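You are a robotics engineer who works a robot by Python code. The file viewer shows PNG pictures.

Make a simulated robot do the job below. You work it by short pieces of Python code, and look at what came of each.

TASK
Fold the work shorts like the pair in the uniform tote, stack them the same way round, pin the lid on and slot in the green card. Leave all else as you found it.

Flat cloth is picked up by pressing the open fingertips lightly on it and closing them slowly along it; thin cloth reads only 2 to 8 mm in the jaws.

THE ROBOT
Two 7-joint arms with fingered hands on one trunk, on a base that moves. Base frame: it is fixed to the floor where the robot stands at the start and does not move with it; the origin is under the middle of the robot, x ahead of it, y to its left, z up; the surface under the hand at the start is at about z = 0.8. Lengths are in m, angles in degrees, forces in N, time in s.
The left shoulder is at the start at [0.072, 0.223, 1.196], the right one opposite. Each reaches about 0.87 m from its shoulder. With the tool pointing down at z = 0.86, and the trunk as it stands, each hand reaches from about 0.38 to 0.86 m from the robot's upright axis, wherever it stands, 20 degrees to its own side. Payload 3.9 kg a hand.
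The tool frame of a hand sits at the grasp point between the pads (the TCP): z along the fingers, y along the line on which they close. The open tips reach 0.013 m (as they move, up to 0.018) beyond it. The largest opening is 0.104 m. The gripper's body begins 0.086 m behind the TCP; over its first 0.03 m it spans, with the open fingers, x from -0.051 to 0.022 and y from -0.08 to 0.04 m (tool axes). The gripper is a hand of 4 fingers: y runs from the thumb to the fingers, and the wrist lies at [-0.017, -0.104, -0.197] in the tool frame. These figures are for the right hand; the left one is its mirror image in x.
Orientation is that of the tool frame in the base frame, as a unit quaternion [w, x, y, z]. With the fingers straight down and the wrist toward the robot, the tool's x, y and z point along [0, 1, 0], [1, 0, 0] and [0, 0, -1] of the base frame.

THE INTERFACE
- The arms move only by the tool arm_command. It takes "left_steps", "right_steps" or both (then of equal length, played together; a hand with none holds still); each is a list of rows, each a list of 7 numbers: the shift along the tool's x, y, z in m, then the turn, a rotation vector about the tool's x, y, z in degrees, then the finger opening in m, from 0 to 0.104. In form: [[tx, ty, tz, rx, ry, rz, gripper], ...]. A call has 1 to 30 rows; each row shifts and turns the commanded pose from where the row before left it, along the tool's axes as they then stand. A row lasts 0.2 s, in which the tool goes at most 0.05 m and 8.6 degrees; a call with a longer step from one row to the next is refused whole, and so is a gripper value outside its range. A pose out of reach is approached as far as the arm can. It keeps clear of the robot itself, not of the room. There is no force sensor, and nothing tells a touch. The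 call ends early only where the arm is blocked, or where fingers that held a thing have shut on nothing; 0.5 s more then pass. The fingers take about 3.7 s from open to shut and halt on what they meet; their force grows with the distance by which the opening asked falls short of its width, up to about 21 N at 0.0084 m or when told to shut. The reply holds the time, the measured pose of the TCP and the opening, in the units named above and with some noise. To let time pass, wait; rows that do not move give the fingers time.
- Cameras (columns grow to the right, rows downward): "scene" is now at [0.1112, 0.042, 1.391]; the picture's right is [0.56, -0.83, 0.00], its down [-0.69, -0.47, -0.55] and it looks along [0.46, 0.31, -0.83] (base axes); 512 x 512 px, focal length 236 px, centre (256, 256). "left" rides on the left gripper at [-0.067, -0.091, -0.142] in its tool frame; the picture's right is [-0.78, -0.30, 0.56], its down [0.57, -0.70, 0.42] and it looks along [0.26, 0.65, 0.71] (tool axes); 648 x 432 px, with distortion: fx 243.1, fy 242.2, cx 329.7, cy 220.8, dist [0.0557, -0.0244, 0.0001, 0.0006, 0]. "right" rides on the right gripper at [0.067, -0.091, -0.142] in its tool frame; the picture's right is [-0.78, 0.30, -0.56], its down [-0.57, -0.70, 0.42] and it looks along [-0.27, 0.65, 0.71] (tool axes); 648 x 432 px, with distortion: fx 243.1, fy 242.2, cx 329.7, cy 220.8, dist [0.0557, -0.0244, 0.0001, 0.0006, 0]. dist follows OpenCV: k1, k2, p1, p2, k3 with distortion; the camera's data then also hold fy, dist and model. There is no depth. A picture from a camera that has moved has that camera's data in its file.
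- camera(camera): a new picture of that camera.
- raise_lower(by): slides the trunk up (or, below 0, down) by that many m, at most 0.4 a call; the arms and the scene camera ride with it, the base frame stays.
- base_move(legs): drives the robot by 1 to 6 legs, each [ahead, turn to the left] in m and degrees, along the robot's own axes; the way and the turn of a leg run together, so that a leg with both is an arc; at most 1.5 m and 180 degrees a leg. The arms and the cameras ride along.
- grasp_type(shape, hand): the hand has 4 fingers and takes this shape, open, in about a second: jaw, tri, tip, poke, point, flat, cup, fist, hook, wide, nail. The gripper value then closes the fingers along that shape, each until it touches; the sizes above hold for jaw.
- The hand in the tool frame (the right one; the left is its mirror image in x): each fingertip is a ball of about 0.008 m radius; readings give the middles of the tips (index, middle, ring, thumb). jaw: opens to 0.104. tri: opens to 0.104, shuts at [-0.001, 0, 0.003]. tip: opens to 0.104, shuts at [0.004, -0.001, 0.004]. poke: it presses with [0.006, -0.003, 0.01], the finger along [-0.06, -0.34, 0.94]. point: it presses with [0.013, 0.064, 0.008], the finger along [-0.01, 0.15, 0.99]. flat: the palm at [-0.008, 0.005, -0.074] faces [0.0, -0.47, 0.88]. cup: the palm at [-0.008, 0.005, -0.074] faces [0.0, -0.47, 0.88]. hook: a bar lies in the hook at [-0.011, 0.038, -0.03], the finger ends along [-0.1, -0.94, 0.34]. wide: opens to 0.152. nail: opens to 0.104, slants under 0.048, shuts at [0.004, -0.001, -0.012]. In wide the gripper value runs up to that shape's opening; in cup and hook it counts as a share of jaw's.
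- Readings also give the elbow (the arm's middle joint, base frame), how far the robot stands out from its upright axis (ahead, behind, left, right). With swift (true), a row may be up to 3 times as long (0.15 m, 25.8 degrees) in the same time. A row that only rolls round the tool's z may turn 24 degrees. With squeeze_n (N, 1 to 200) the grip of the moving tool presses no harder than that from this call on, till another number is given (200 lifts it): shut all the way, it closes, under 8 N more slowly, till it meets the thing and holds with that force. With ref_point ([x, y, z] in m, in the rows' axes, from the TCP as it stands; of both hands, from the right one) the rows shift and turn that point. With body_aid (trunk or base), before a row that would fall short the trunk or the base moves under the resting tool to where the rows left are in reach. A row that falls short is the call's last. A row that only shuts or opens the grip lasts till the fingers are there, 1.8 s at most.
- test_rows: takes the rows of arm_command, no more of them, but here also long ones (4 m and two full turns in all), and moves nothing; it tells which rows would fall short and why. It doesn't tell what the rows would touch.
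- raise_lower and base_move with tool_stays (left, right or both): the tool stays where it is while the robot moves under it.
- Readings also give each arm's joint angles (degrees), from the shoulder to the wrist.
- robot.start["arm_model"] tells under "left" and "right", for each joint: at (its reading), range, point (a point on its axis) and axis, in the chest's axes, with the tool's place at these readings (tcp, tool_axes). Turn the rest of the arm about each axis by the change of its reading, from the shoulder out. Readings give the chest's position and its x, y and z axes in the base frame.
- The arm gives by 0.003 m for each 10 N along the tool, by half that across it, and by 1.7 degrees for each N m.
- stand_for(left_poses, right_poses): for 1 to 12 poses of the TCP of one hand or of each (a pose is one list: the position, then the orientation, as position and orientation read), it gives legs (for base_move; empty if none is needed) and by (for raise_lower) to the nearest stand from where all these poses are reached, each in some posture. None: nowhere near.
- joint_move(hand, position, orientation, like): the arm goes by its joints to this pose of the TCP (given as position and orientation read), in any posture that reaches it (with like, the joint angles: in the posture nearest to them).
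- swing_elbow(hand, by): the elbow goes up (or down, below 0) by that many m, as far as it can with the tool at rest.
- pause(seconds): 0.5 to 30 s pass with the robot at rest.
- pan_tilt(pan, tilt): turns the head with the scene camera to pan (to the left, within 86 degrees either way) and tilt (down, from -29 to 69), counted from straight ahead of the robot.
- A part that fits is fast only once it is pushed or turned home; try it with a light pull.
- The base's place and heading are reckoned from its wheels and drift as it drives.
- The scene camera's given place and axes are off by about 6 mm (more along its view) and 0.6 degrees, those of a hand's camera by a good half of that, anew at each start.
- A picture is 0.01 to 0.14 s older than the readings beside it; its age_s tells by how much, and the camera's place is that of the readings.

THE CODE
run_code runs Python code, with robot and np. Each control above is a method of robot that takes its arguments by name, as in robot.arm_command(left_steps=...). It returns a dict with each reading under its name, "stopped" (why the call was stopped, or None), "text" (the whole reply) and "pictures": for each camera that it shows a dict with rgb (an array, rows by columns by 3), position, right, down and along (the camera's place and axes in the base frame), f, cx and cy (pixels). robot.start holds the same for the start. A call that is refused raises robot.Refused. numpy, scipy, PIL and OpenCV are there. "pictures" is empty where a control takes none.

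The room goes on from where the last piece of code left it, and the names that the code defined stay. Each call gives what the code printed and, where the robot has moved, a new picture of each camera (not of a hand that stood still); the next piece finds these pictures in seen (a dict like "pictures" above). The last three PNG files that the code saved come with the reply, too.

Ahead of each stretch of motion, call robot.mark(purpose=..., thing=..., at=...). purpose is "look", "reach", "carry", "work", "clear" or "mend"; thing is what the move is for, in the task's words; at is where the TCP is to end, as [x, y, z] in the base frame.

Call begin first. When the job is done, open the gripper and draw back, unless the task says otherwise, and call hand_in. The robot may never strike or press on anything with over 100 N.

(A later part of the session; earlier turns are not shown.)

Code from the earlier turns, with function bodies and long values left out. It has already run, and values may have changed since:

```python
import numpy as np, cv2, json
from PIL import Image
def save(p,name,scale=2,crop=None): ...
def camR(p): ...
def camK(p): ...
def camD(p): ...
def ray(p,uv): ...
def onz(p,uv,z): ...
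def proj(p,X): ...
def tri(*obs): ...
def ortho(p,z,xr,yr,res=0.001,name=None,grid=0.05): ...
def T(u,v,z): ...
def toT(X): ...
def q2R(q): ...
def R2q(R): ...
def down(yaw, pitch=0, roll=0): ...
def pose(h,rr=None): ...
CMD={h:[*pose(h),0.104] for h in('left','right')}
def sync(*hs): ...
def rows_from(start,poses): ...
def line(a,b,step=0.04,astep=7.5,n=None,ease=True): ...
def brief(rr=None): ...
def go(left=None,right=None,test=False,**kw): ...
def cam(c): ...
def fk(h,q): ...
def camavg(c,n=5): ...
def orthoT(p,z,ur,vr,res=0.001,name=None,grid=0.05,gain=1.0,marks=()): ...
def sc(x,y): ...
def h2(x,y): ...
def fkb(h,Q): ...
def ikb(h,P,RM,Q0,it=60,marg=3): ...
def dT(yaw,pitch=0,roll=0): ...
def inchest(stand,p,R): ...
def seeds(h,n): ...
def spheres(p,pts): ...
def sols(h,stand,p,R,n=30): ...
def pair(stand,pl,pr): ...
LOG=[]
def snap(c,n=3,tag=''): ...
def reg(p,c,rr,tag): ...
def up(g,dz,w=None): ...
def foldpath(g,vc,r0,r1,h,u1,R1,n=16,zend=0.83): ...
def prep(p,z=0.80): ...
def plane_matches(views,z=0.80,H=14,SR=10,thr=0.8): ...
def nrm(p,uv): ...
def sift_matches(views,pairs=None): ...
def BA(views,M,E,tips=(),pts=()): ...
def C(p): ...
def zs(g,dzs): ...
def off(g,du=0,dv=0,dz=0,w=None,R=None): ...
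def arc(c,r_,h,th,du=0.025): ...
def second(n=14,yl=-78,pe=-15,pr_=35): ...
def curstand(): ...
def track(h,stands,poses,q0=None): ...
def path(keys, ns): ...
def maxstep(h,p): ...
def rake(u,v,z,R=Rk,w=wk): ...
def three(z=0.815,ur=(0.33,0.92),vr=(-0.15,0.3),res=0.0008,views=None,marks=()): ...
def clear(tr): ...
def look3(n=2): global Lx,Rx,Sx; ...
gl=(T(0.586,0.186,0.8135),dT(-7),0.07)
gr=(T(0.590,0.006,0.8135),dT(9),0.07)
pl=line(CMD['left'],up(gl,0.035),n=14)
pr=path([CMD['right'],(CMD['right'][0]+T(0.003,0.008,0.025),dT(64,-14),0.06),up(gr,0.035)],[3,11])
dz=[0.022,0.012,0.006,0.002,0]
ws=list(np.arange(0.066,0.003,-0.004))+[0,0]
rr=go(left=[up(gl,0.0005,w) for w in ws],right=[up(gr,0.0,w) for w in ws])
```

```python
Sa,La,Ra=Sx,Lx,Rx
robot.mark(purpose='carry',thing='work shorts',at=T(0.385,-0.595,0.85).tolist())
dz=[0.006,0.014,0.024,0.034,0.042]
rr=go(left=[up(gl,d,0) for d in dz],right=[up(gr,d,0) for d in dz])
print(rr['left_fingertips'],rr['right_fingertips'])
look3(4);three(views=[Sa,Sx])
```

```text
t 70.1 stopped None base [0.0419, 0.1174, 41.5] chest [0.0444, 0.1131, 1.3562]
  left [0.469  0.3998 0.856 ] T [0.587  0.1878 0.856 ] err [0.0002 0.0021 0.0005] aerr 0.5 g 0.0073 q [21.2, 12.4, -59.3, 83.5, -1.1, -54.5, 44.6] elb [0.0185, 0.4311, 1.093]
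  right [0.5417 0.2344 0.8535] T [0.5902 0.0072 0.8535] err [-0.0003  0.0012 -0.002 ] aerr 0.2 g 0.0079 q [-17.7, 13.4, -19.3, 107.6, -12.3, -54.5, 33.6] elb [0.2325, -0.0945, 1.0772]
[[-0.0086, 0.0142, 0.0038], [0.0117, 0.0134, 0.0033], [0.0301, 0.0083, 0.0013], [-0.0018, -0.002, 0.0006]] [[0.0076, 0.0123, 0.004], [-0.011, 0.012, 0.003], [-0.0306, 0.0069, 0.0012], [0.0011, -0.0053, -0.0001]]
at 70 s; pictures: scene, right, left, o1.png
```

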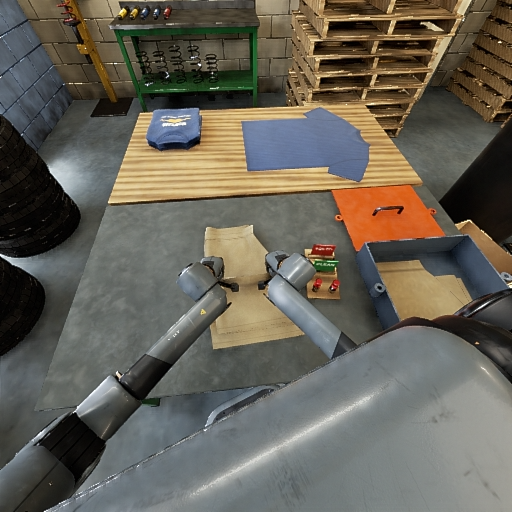

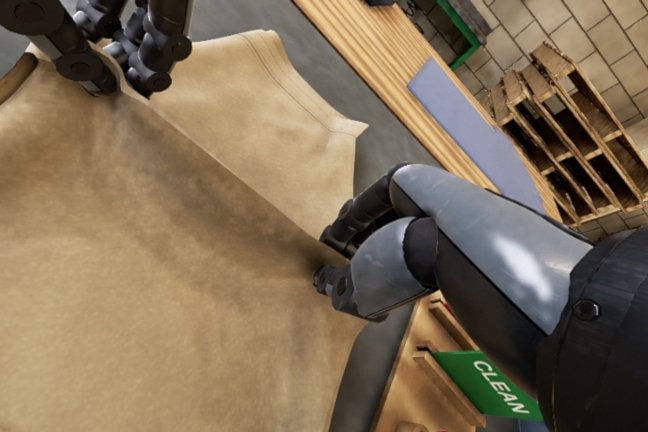

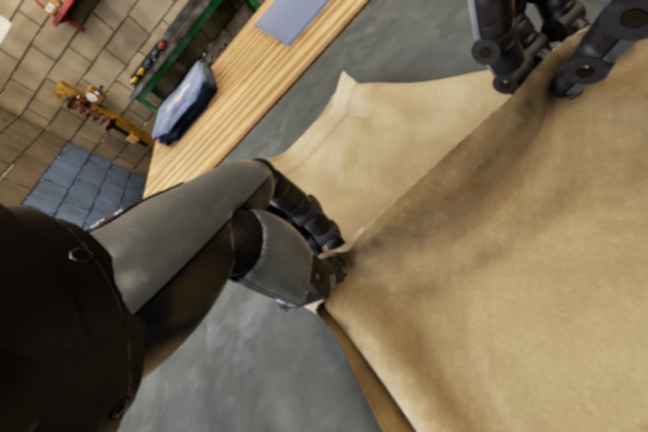

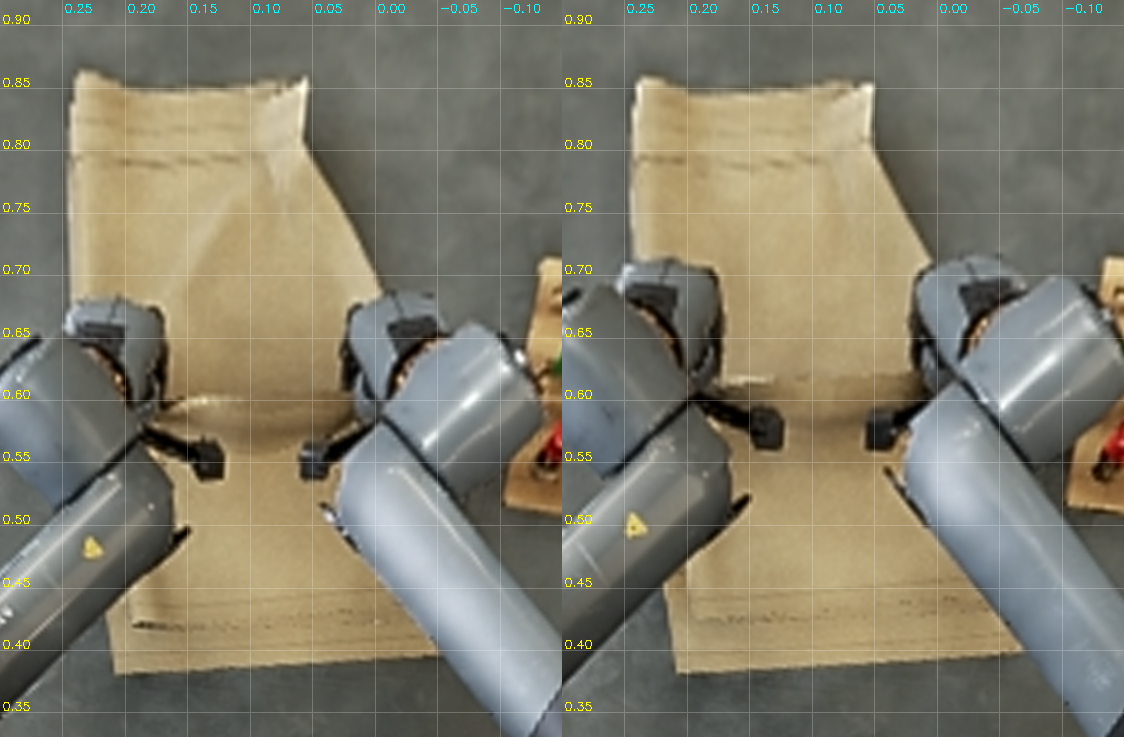

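```python
def enh(im):
    lab=cv2.cvtColor(im,cv2.COLOR_RGB2LAB);lab[...,0]=cv2.createCLAHE(3.0,(4,4)).apply(lab[...,0]);return cv2.cvtColor(lab,cv2.COLOR_LAB2RGB)
Lb=LOG[-8];Sb=LOG[-9];Rb=LOG[-7];print(Lb['cam'],Sb['cam'])
Image.fromarray(np.hstack([orthoT(C(p),0.805,(0.42,0.66),(0.14,0.30),0.0004,grid=0.02) for p in(Lb,La,Lx)])).save('o1.png')
Image.fromarray(np.hstack([cv2.resize(enh(np.ascontiguousarray(p['rgb'][215:360,190:320])),None,fx=5,fy=5,interpolation=cv2.INTER_CUBIC) for p in(Sb,Sa,Sx)])).save('s.png')
save(enh(Rx['rgb']),'r.png',2)
```

```text
left scene
at 70 s; pictures: o1.png, s.png, r.png
```

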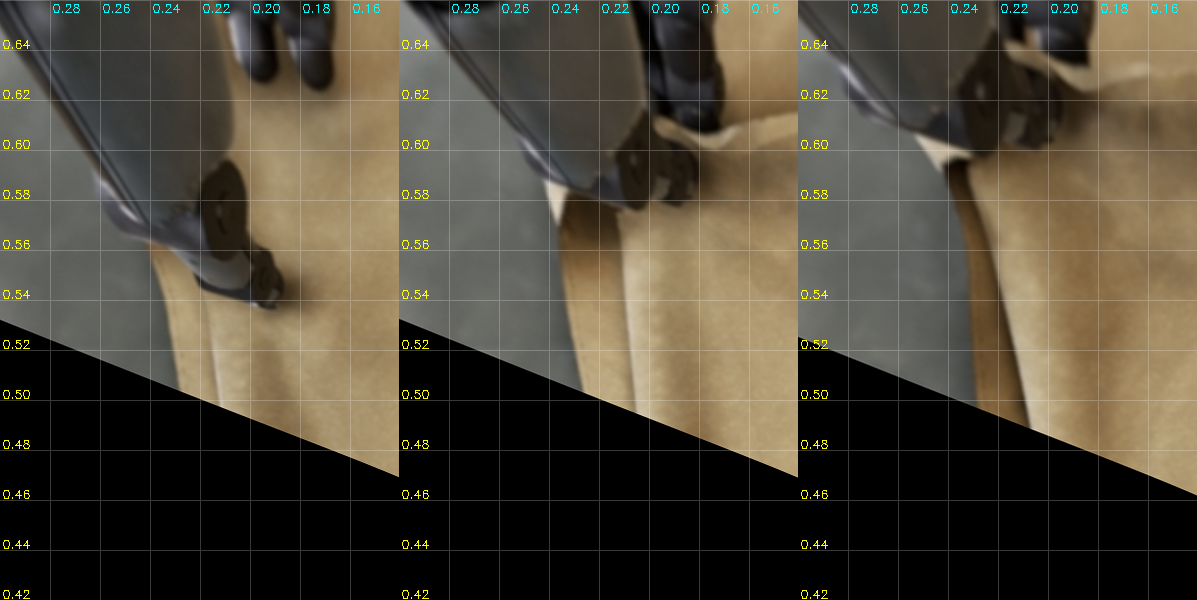

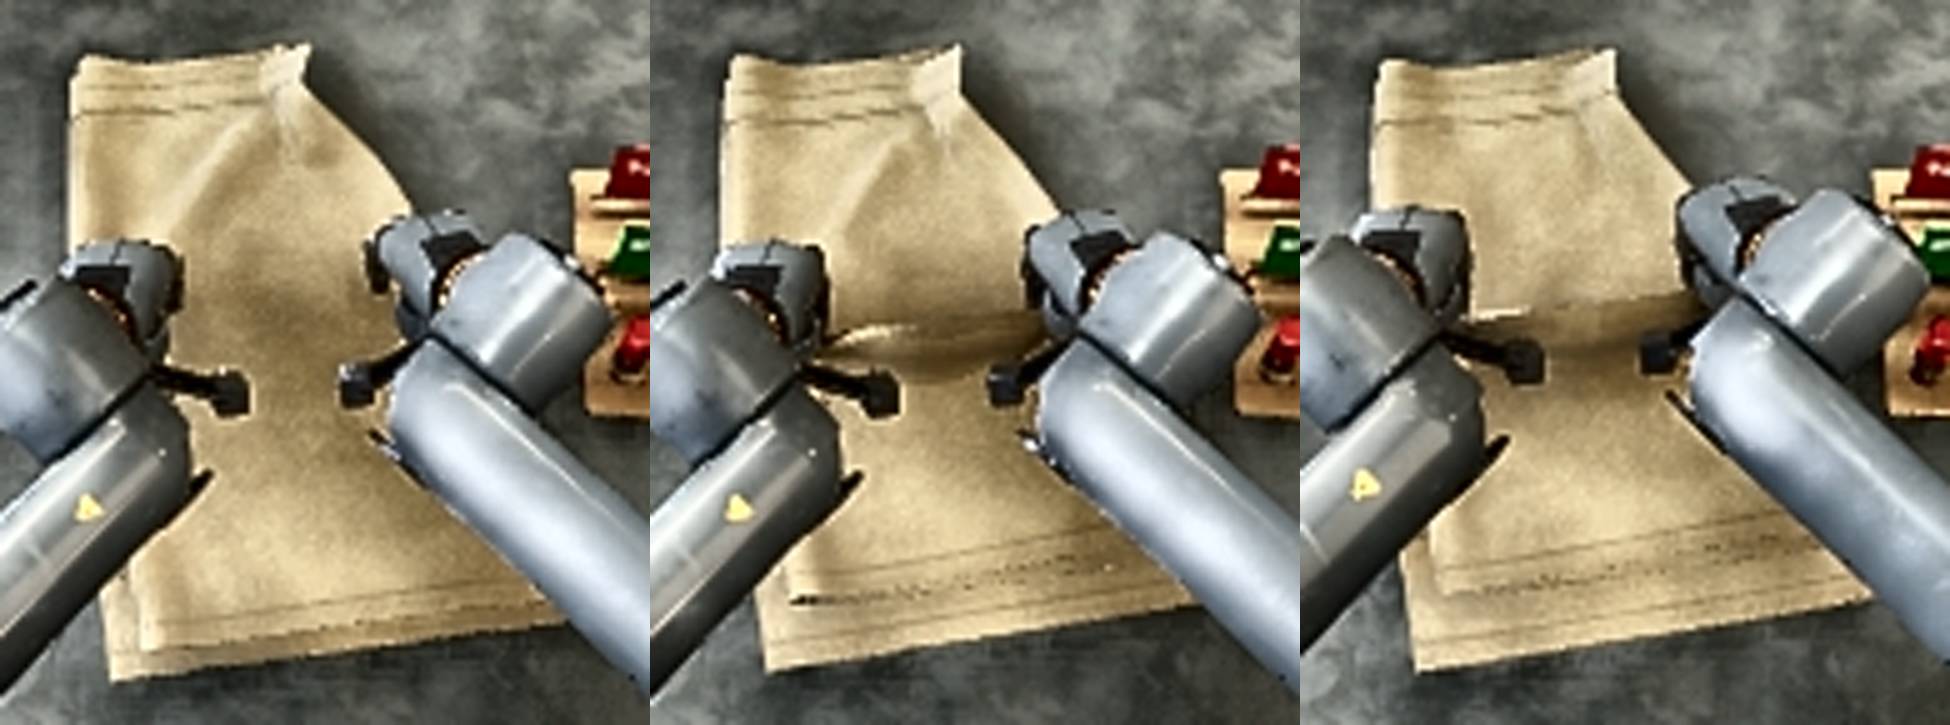

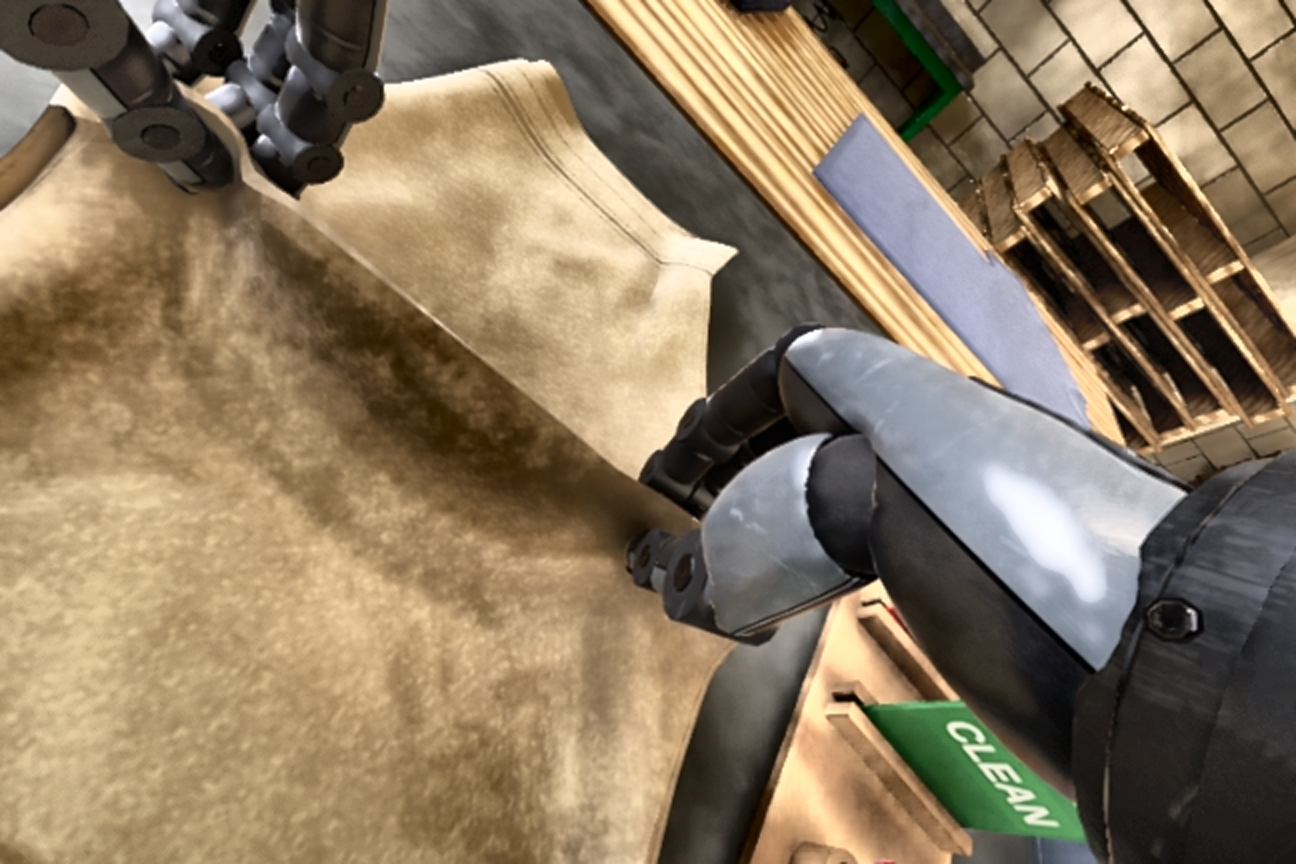

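```python
gl2=(T(0.592,0.224,0.8125),dT(4,-1.5),0.07); gr2=(T(0.594,-0.022,0.8115),dT(18,-1.5),0.065)
robot.mark(purpose='mend',thing='cross fold line of the work shorts',at=gr2[0].tolist())
dl=off(gl,0,0,0.010,0);dr=off(gr,0,0.03,0.010,0)
pl=line(CMD['left'],dl,n=5)+[off(dl,0,0,0.001*k,0.008*k) for k in range(1,6)]
pr=line(CMD['right'],dr,n=5)+[off(dr,0,0,0.001*k,0.008*k) for k in range(1,6)]
pl+=path([pl[-1],off(dl,0,0.004,0.028,0.062),up(gl2,0.04)],[4,5])
pr+=path([pr[-1],off(dr,0,-0.004,0.028,0.062),up(gr2,0.04)],[4,5])
print(maxstep('left',pl),maxstep('right',pr))
t=go(left=pl,right=pr,test=True)
if 'every row is in reach' in t['text']:
    rr=go(left=pl,right=pr)
def tipsT(g,h):
    s=1 if h=='right' else -1;y=g[2]/2+0.008
    return [toT(g[0]+g[1].apply(t)) for t in [[s*0.011,y,0.004],[-s*0.011,y,0.004],[-s*0.033,y,0],[0,-y,0.003]]]
look3(3);three(z=0.807,views=[Sx,Lx,Rx],marks=tipsT(gl2,'left')+tipsT(gr2,'right'))
save(enh(Rx['rgb']),'r.png',2)
```

```text
(np.float64(0.01), np.float64(3.4)) (np.float64(0.016), np.float64(2.8))
every row is in reach
left fingertips at the last pose, as now bent (base frame): [[0.477, 0.435, 0.85], [0.467, 0.451, 0.851], [0.454, 0.466, 0.853], [0.46, 0.433, 0.854]]
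right fingertips at the last pose, as now bent (base frame): [[0.56, 0.222, 0.847], [0.573, 0.208, 0.848], [0.581, 0.19, 0.85], [0.552, 0.206, 0.852]]
t 74.3 stopped None base [0.0419, 0.1174, 41.5] chest [0.0438, 0.1125, 1.3552]
  left [0.4595 0.4364 0.8541] T [0.5923 0.2253 0.8541] err [-0.0002  0.0013  0.0016] aerr 0.3 g 0.0705 q [19.6, 11.5, -54.8, 82.2, -4.4, -58.5, 50.2] elb [0.0202, 0.4223, 1.0906]
  right [0.5564 0.2088 0.8509] T [ 0.5939 -0.0221  0.8509] err [-0.0001 -0.0001 -0.0006] aerr 0.2 g 0.0639 q [-17.0, 25.6, -19.5, 109.3, 2.5, -51.8, 27.5] elb [0.2731, -0.1351, 1.0973]
at 74 s; pictures: scene, right, left, o1.png, r.png
```

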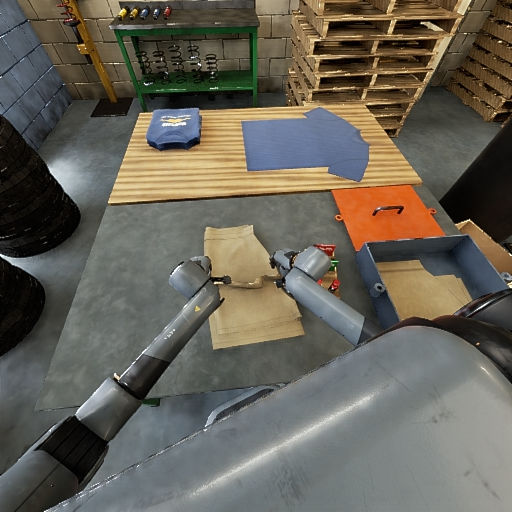

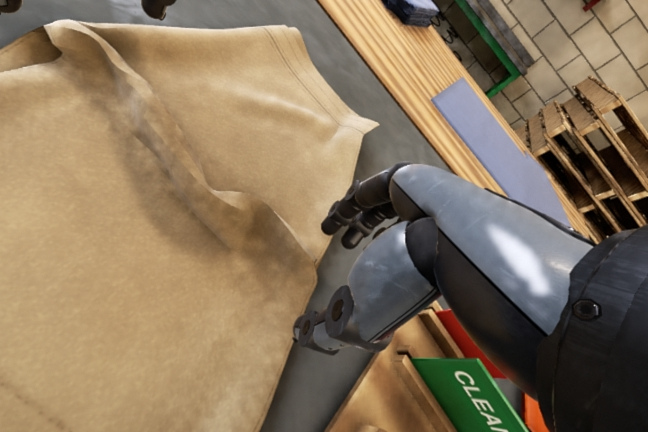

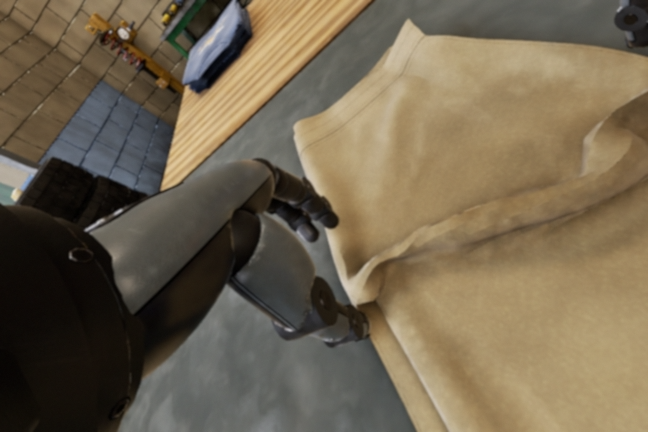

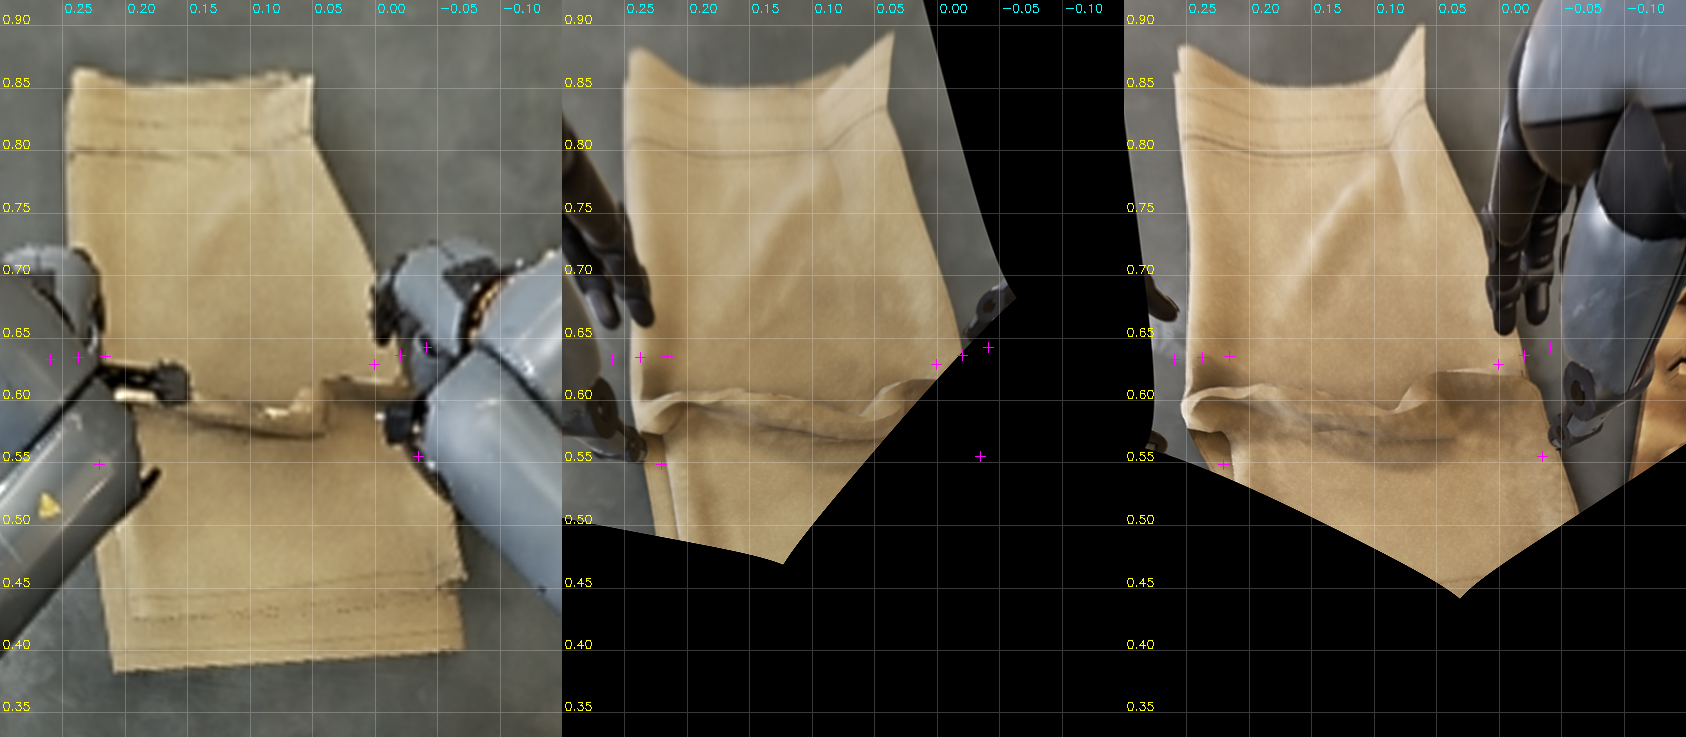

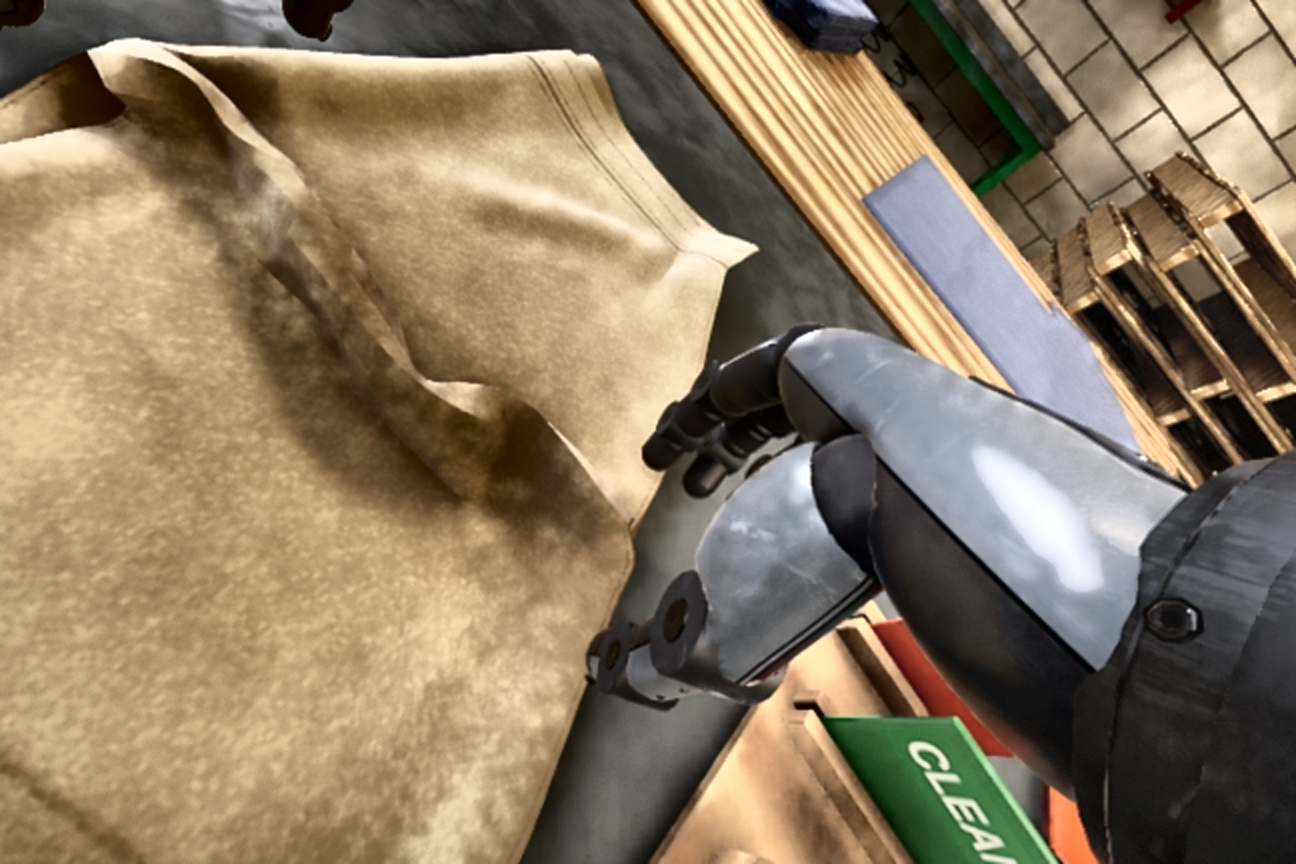

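```python
look3(8)
a=orthoT(C(Rx),0.807,(0.46,0.72),(-0.10,0.10),0.0003,grid=0.02,marks=tipsT(gr2,'right'))
b=orthoT(C(Rb),0.807,(0.46,0.72),(-0.10,0.10),0.0003,grid=0.02)
Image.fromarray(np.hstack([a,b])).save('o1.png')
save(enh(np.ascontiguousarray(Sx['rgb'][215:360,190:330])),'s.png',8)
save(Rx,'r.png',5,(170,170,370,432))
```

```text
at 74 s; pictures: o1.png, s.png, r.png
```

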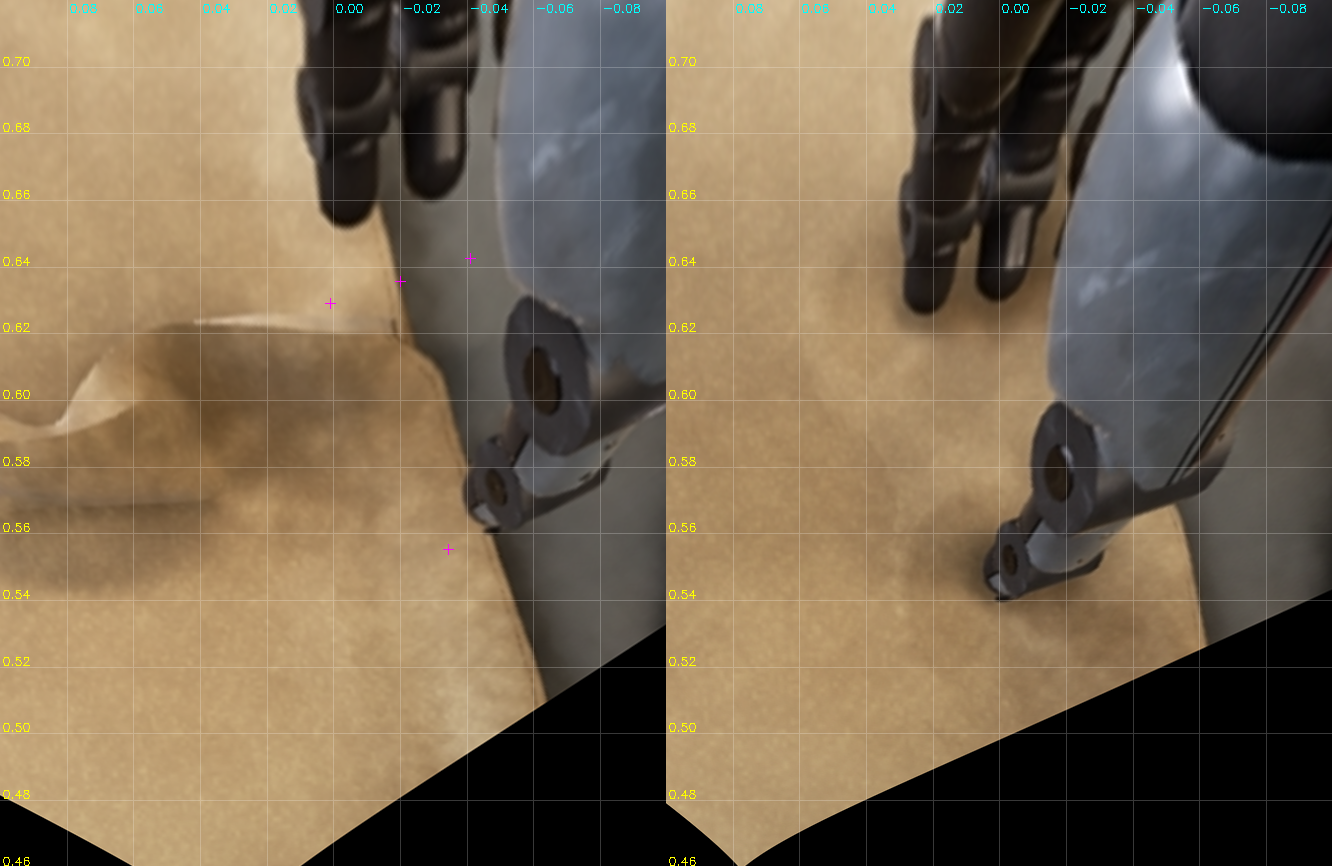

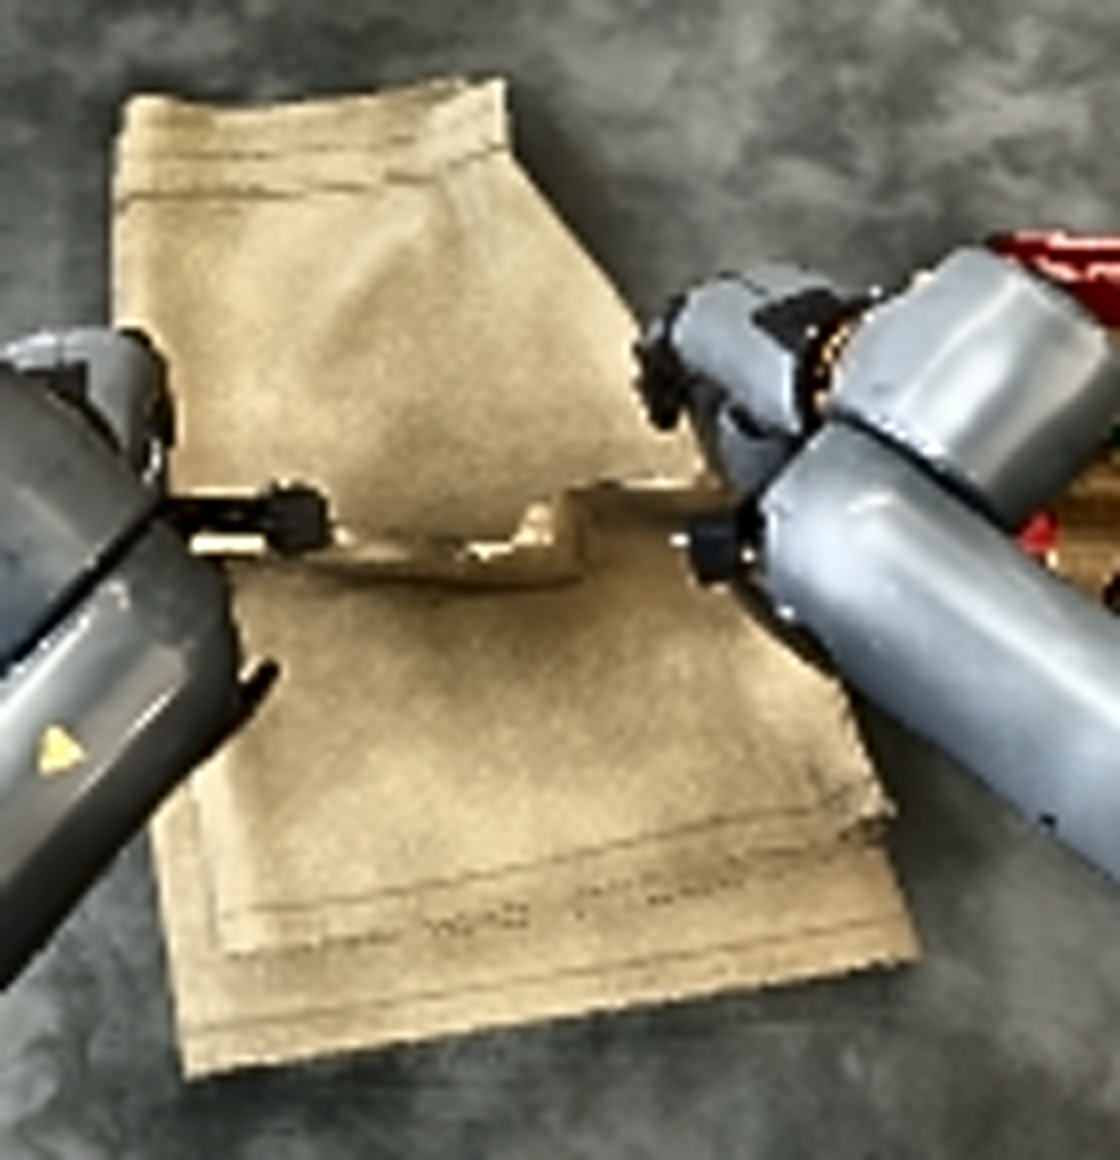

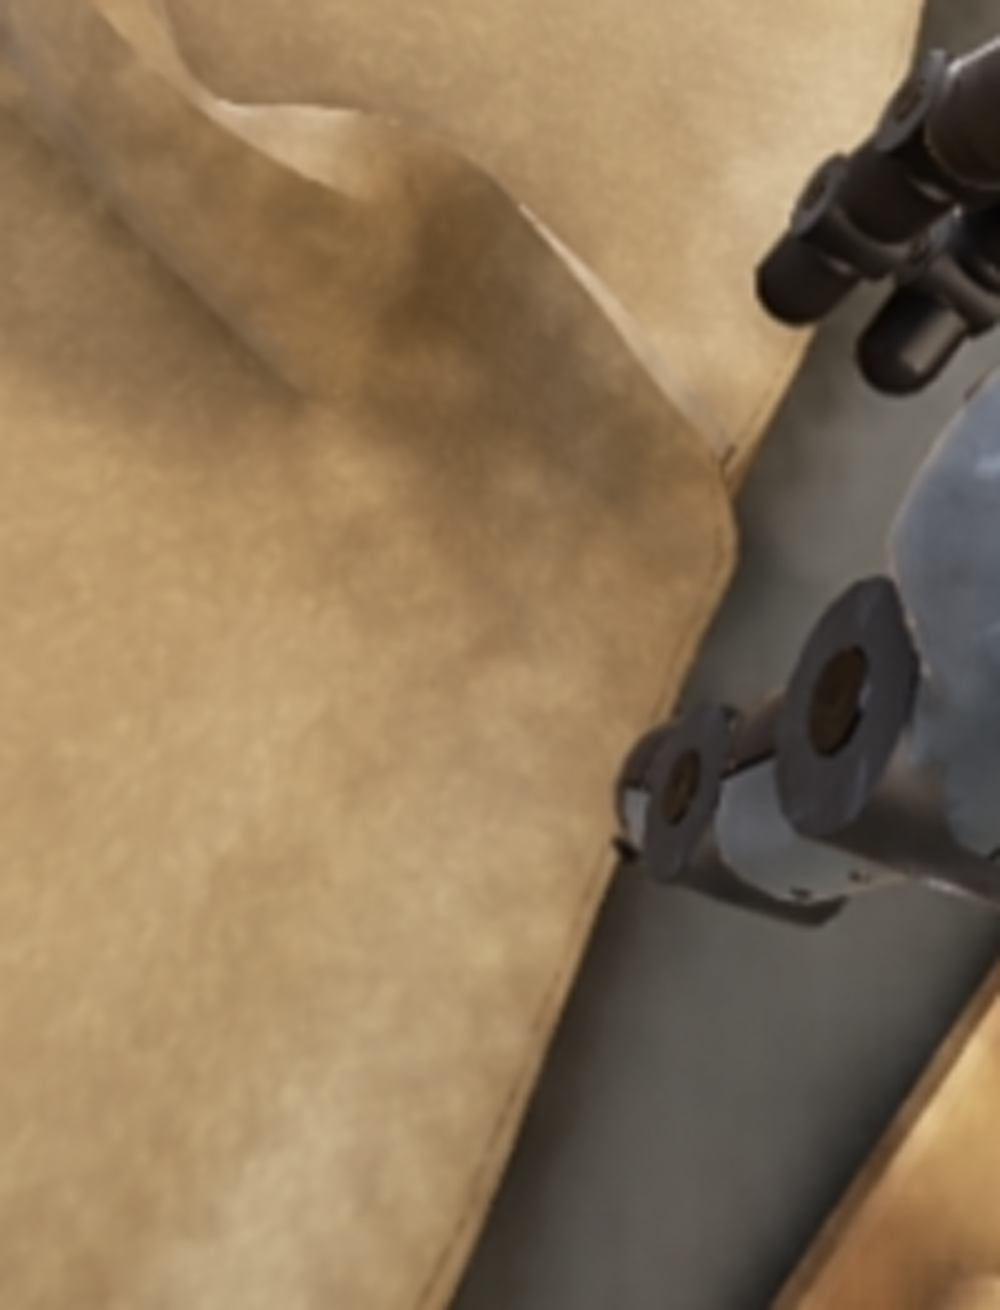

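```python
gr2=(T(0.596,-0.017,0.8115),dT(16,0),0.07)
pr=path([CMD['right'],off(gr2,0.006,-0.036,0.028),off(gr2,0.007,-0.040,0.0065)],[4,3])+[off(gr2,0.007*(1-t),-0.04*(1-t),0.0055) for t in np.linspace(0.1,1,8)]
rr=go(right=pr)
Rx=snap('right',5);Lx=snap('left',3)
a=orthoT(C(Rx),0.805,(0.46,0.72),(-0.10,0.10),0.0003,name='o1.png',grid=0.02,marks=tipsT(gr2,'right'))
save(Rx,'r.png',4,(170,130,420,432))
```

```text
t 77.8 stopped None base [0.0419, 0.1174, 41.5] chest [0.0436, 0.113, 1.3553]
  left [0.4595 0.4369 0.8542] T [0.5925 0.2257 0.8542] err [-0.0002  0.0018  0.0017] aerr 0.3 g 0.0705 q [19.6, 11.5, -54.9, 82.2, -4.5, -58.5, 50.2] elb [0.0202, 0.4223, 1.0906]
  right [0.5576 0.2145 0.8168] T [ 0.5972 -0.0173  0.8168] err [ 0.0012  0.0002 -0.0002] aerr 0.2 g 0.0687 q [-16.5, 20.9, -19.7, 101.9, -3.2, -45.7, 29.0] elb [0.2576, -0.1174, 1.0856]
at 78 s; pictures: scene, right, o1.png, r.png
```

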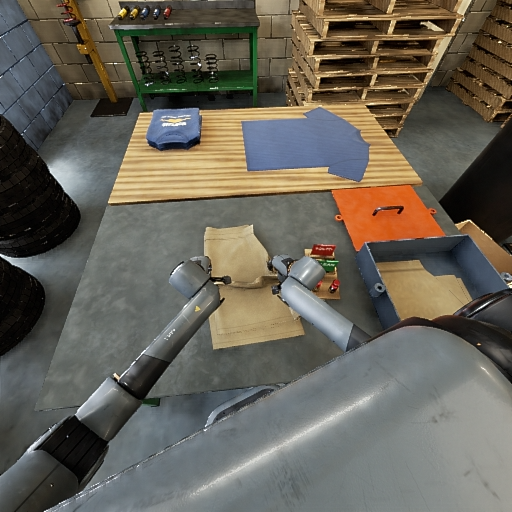

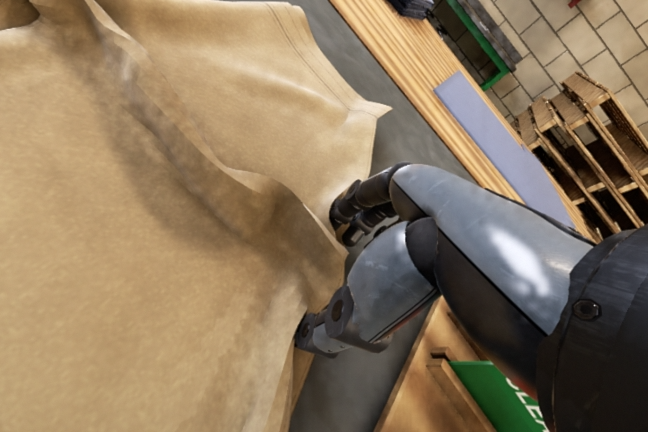

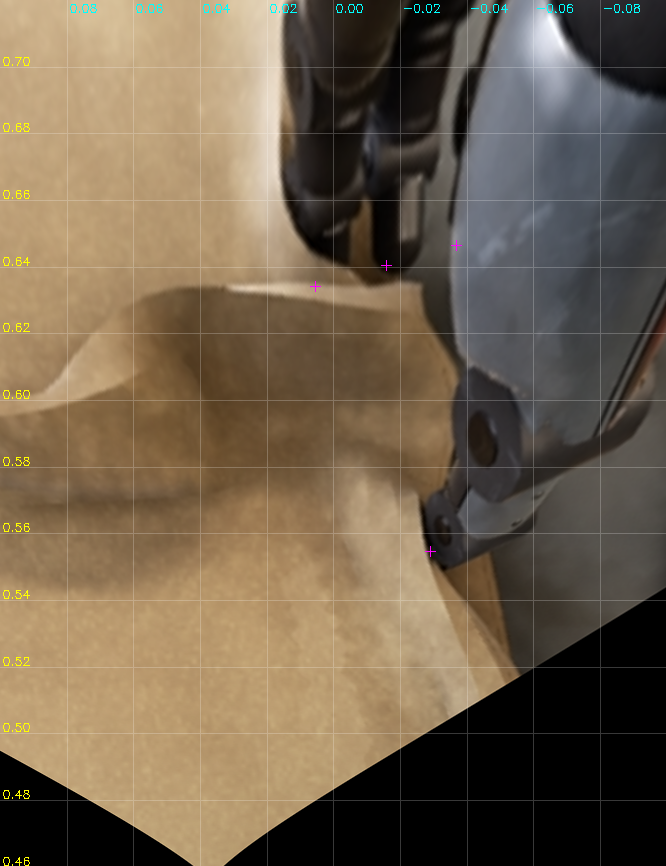

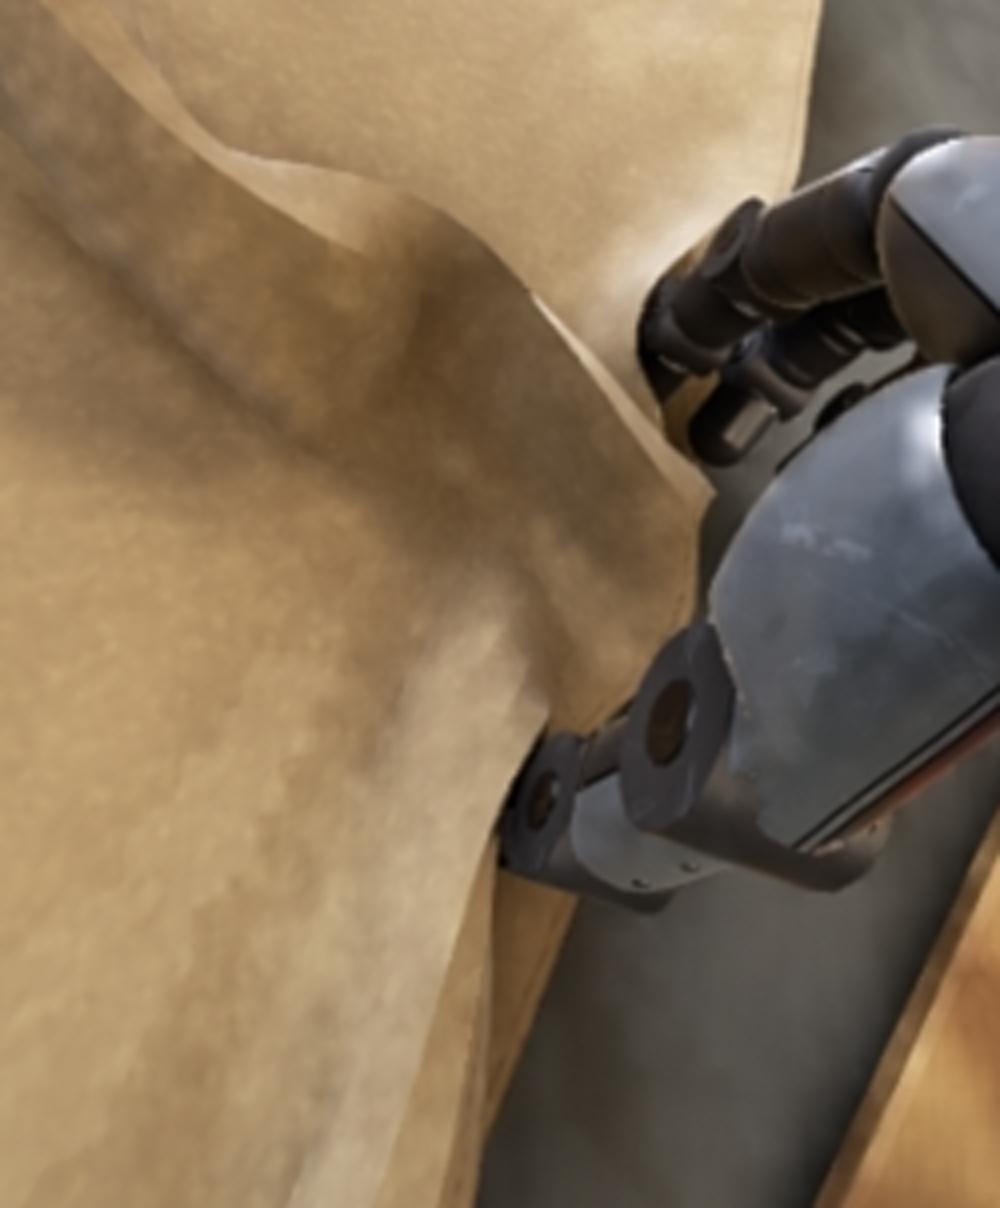

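```python
gr2=(T(0.595,-0.013,0.8110),dT(17,-1),0.07);gl2=(T(0.592,0.222,0.8120),dT(4,-0.5),0.07)
dz=[0.028,0.016,0.008,0.003,0]
rr=go(left=zs(gl2,dz),right=[off(gr2,0,-0.002,0.006),up(gr2,0.006),up(gr2,0.004),up(gr2,0.002),gr2])
print(rr['left_fingertips'],rr['right_fingertips'])
look3(2);Sb,Lb,Rb=Sx,Lx,Rx
robot.mark(purpose='work',thing='pinch the cross fold of the work shorts',at=gr2[0].tolist())
ws=list(np.arange(0.066,0.003,-0.004))+[0,0]
rr=go(left=[up(gl2,0,w) for w in ws],right=[up(gr2,0.0,w) for w in ws])
print(rr['left_fingertips'],rr['right_fingertips'])
look3(4);three(z=0.807,views=[Sb,Sx]);save(Lb,'l.png',3,(220,150,480,432));save(Rx,'r.png',4,(170,130,420,432))
```

```text
t 79.3 stopped None base [0.0419, 0.1174, 41.5] chest [0.0424, 0.1123, 1.357]
  left [0.4609 0.4344 0.8164] T [0.5928 0.2229 0.8164] err [0.0004 0.0011 0.0044] aerr 0.6 g 0.0698 q [21.7, 12.0, -60.1, 74.2, -6.7, -50.8, 57.9] elb [0.0225, 0.43, 1.0934]
  right [0.5547 0.2194 0.8132] T [ 0.5964 -0.0117  0.8132] err [0.0008 0.0018 0.0022] aerr 0.6 g 0.0694 q [-15.6, 20.8, -20.3, 100.8, -2.8, -45.8, 28.6] elb [0.263, -0.1141, 1.0871]
[[-0.0108, 0.0431, 0.0036], [0.0104, 0.0424, 0.0037], [0.0328, 0.043, 0.0018], [-0.0002, -0.0432, 0.003]] [[0.0106, 0.0432, 0.0037], [-0.0108, 0.0423, 0.0032], [-0.0332, 0.0431, 0.0003], [-0.0002, -0.0445, 0.0028]]
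t 85.7 stopped None base [0.0419, 0.1174, 41.5] chest [0.0425, 0.1124, 1.3569]
  left [0.462  0.4326 0.816 ] T [0.5932 0.2208 0.816 ] err [ 0.0015 -0.0007  0.004 ] aerr 0.7 g 0.0095 q [21.7, 11.9, -60.0, 74.2, -6.5, -50.7, 57.8] elb [0.0225, 0.43, 1.0934]
  right [0.5544 0.2194 0.8134] T [ 0.5961 -0.0115  0.8134] err [0.0005 0.0018 0.0024] aerr 0.5 g 0.0088 q [-15.7, 21.0, -20.3, 101.0, -2.2, -45.8, 28.4] elb [0.2642, -0.1143, 1.0863]
[[-0.0072, 0.0117, 0.0027], [0.0104, 0.014, 0.0042], [0.0304, 0.0083, 0.0016], [-0.0003, -0.0057, -0.0002]] [[0.0074, 0.013, 0.0046], [-0.0107, 0.0109, 0.0025], [-0.0301, 0.0079, -0.0002], [0.0009, -0.0044, 0.0001]]
at 86 s; pictures: scene, right, left, o1.png, l.png, r.png
```

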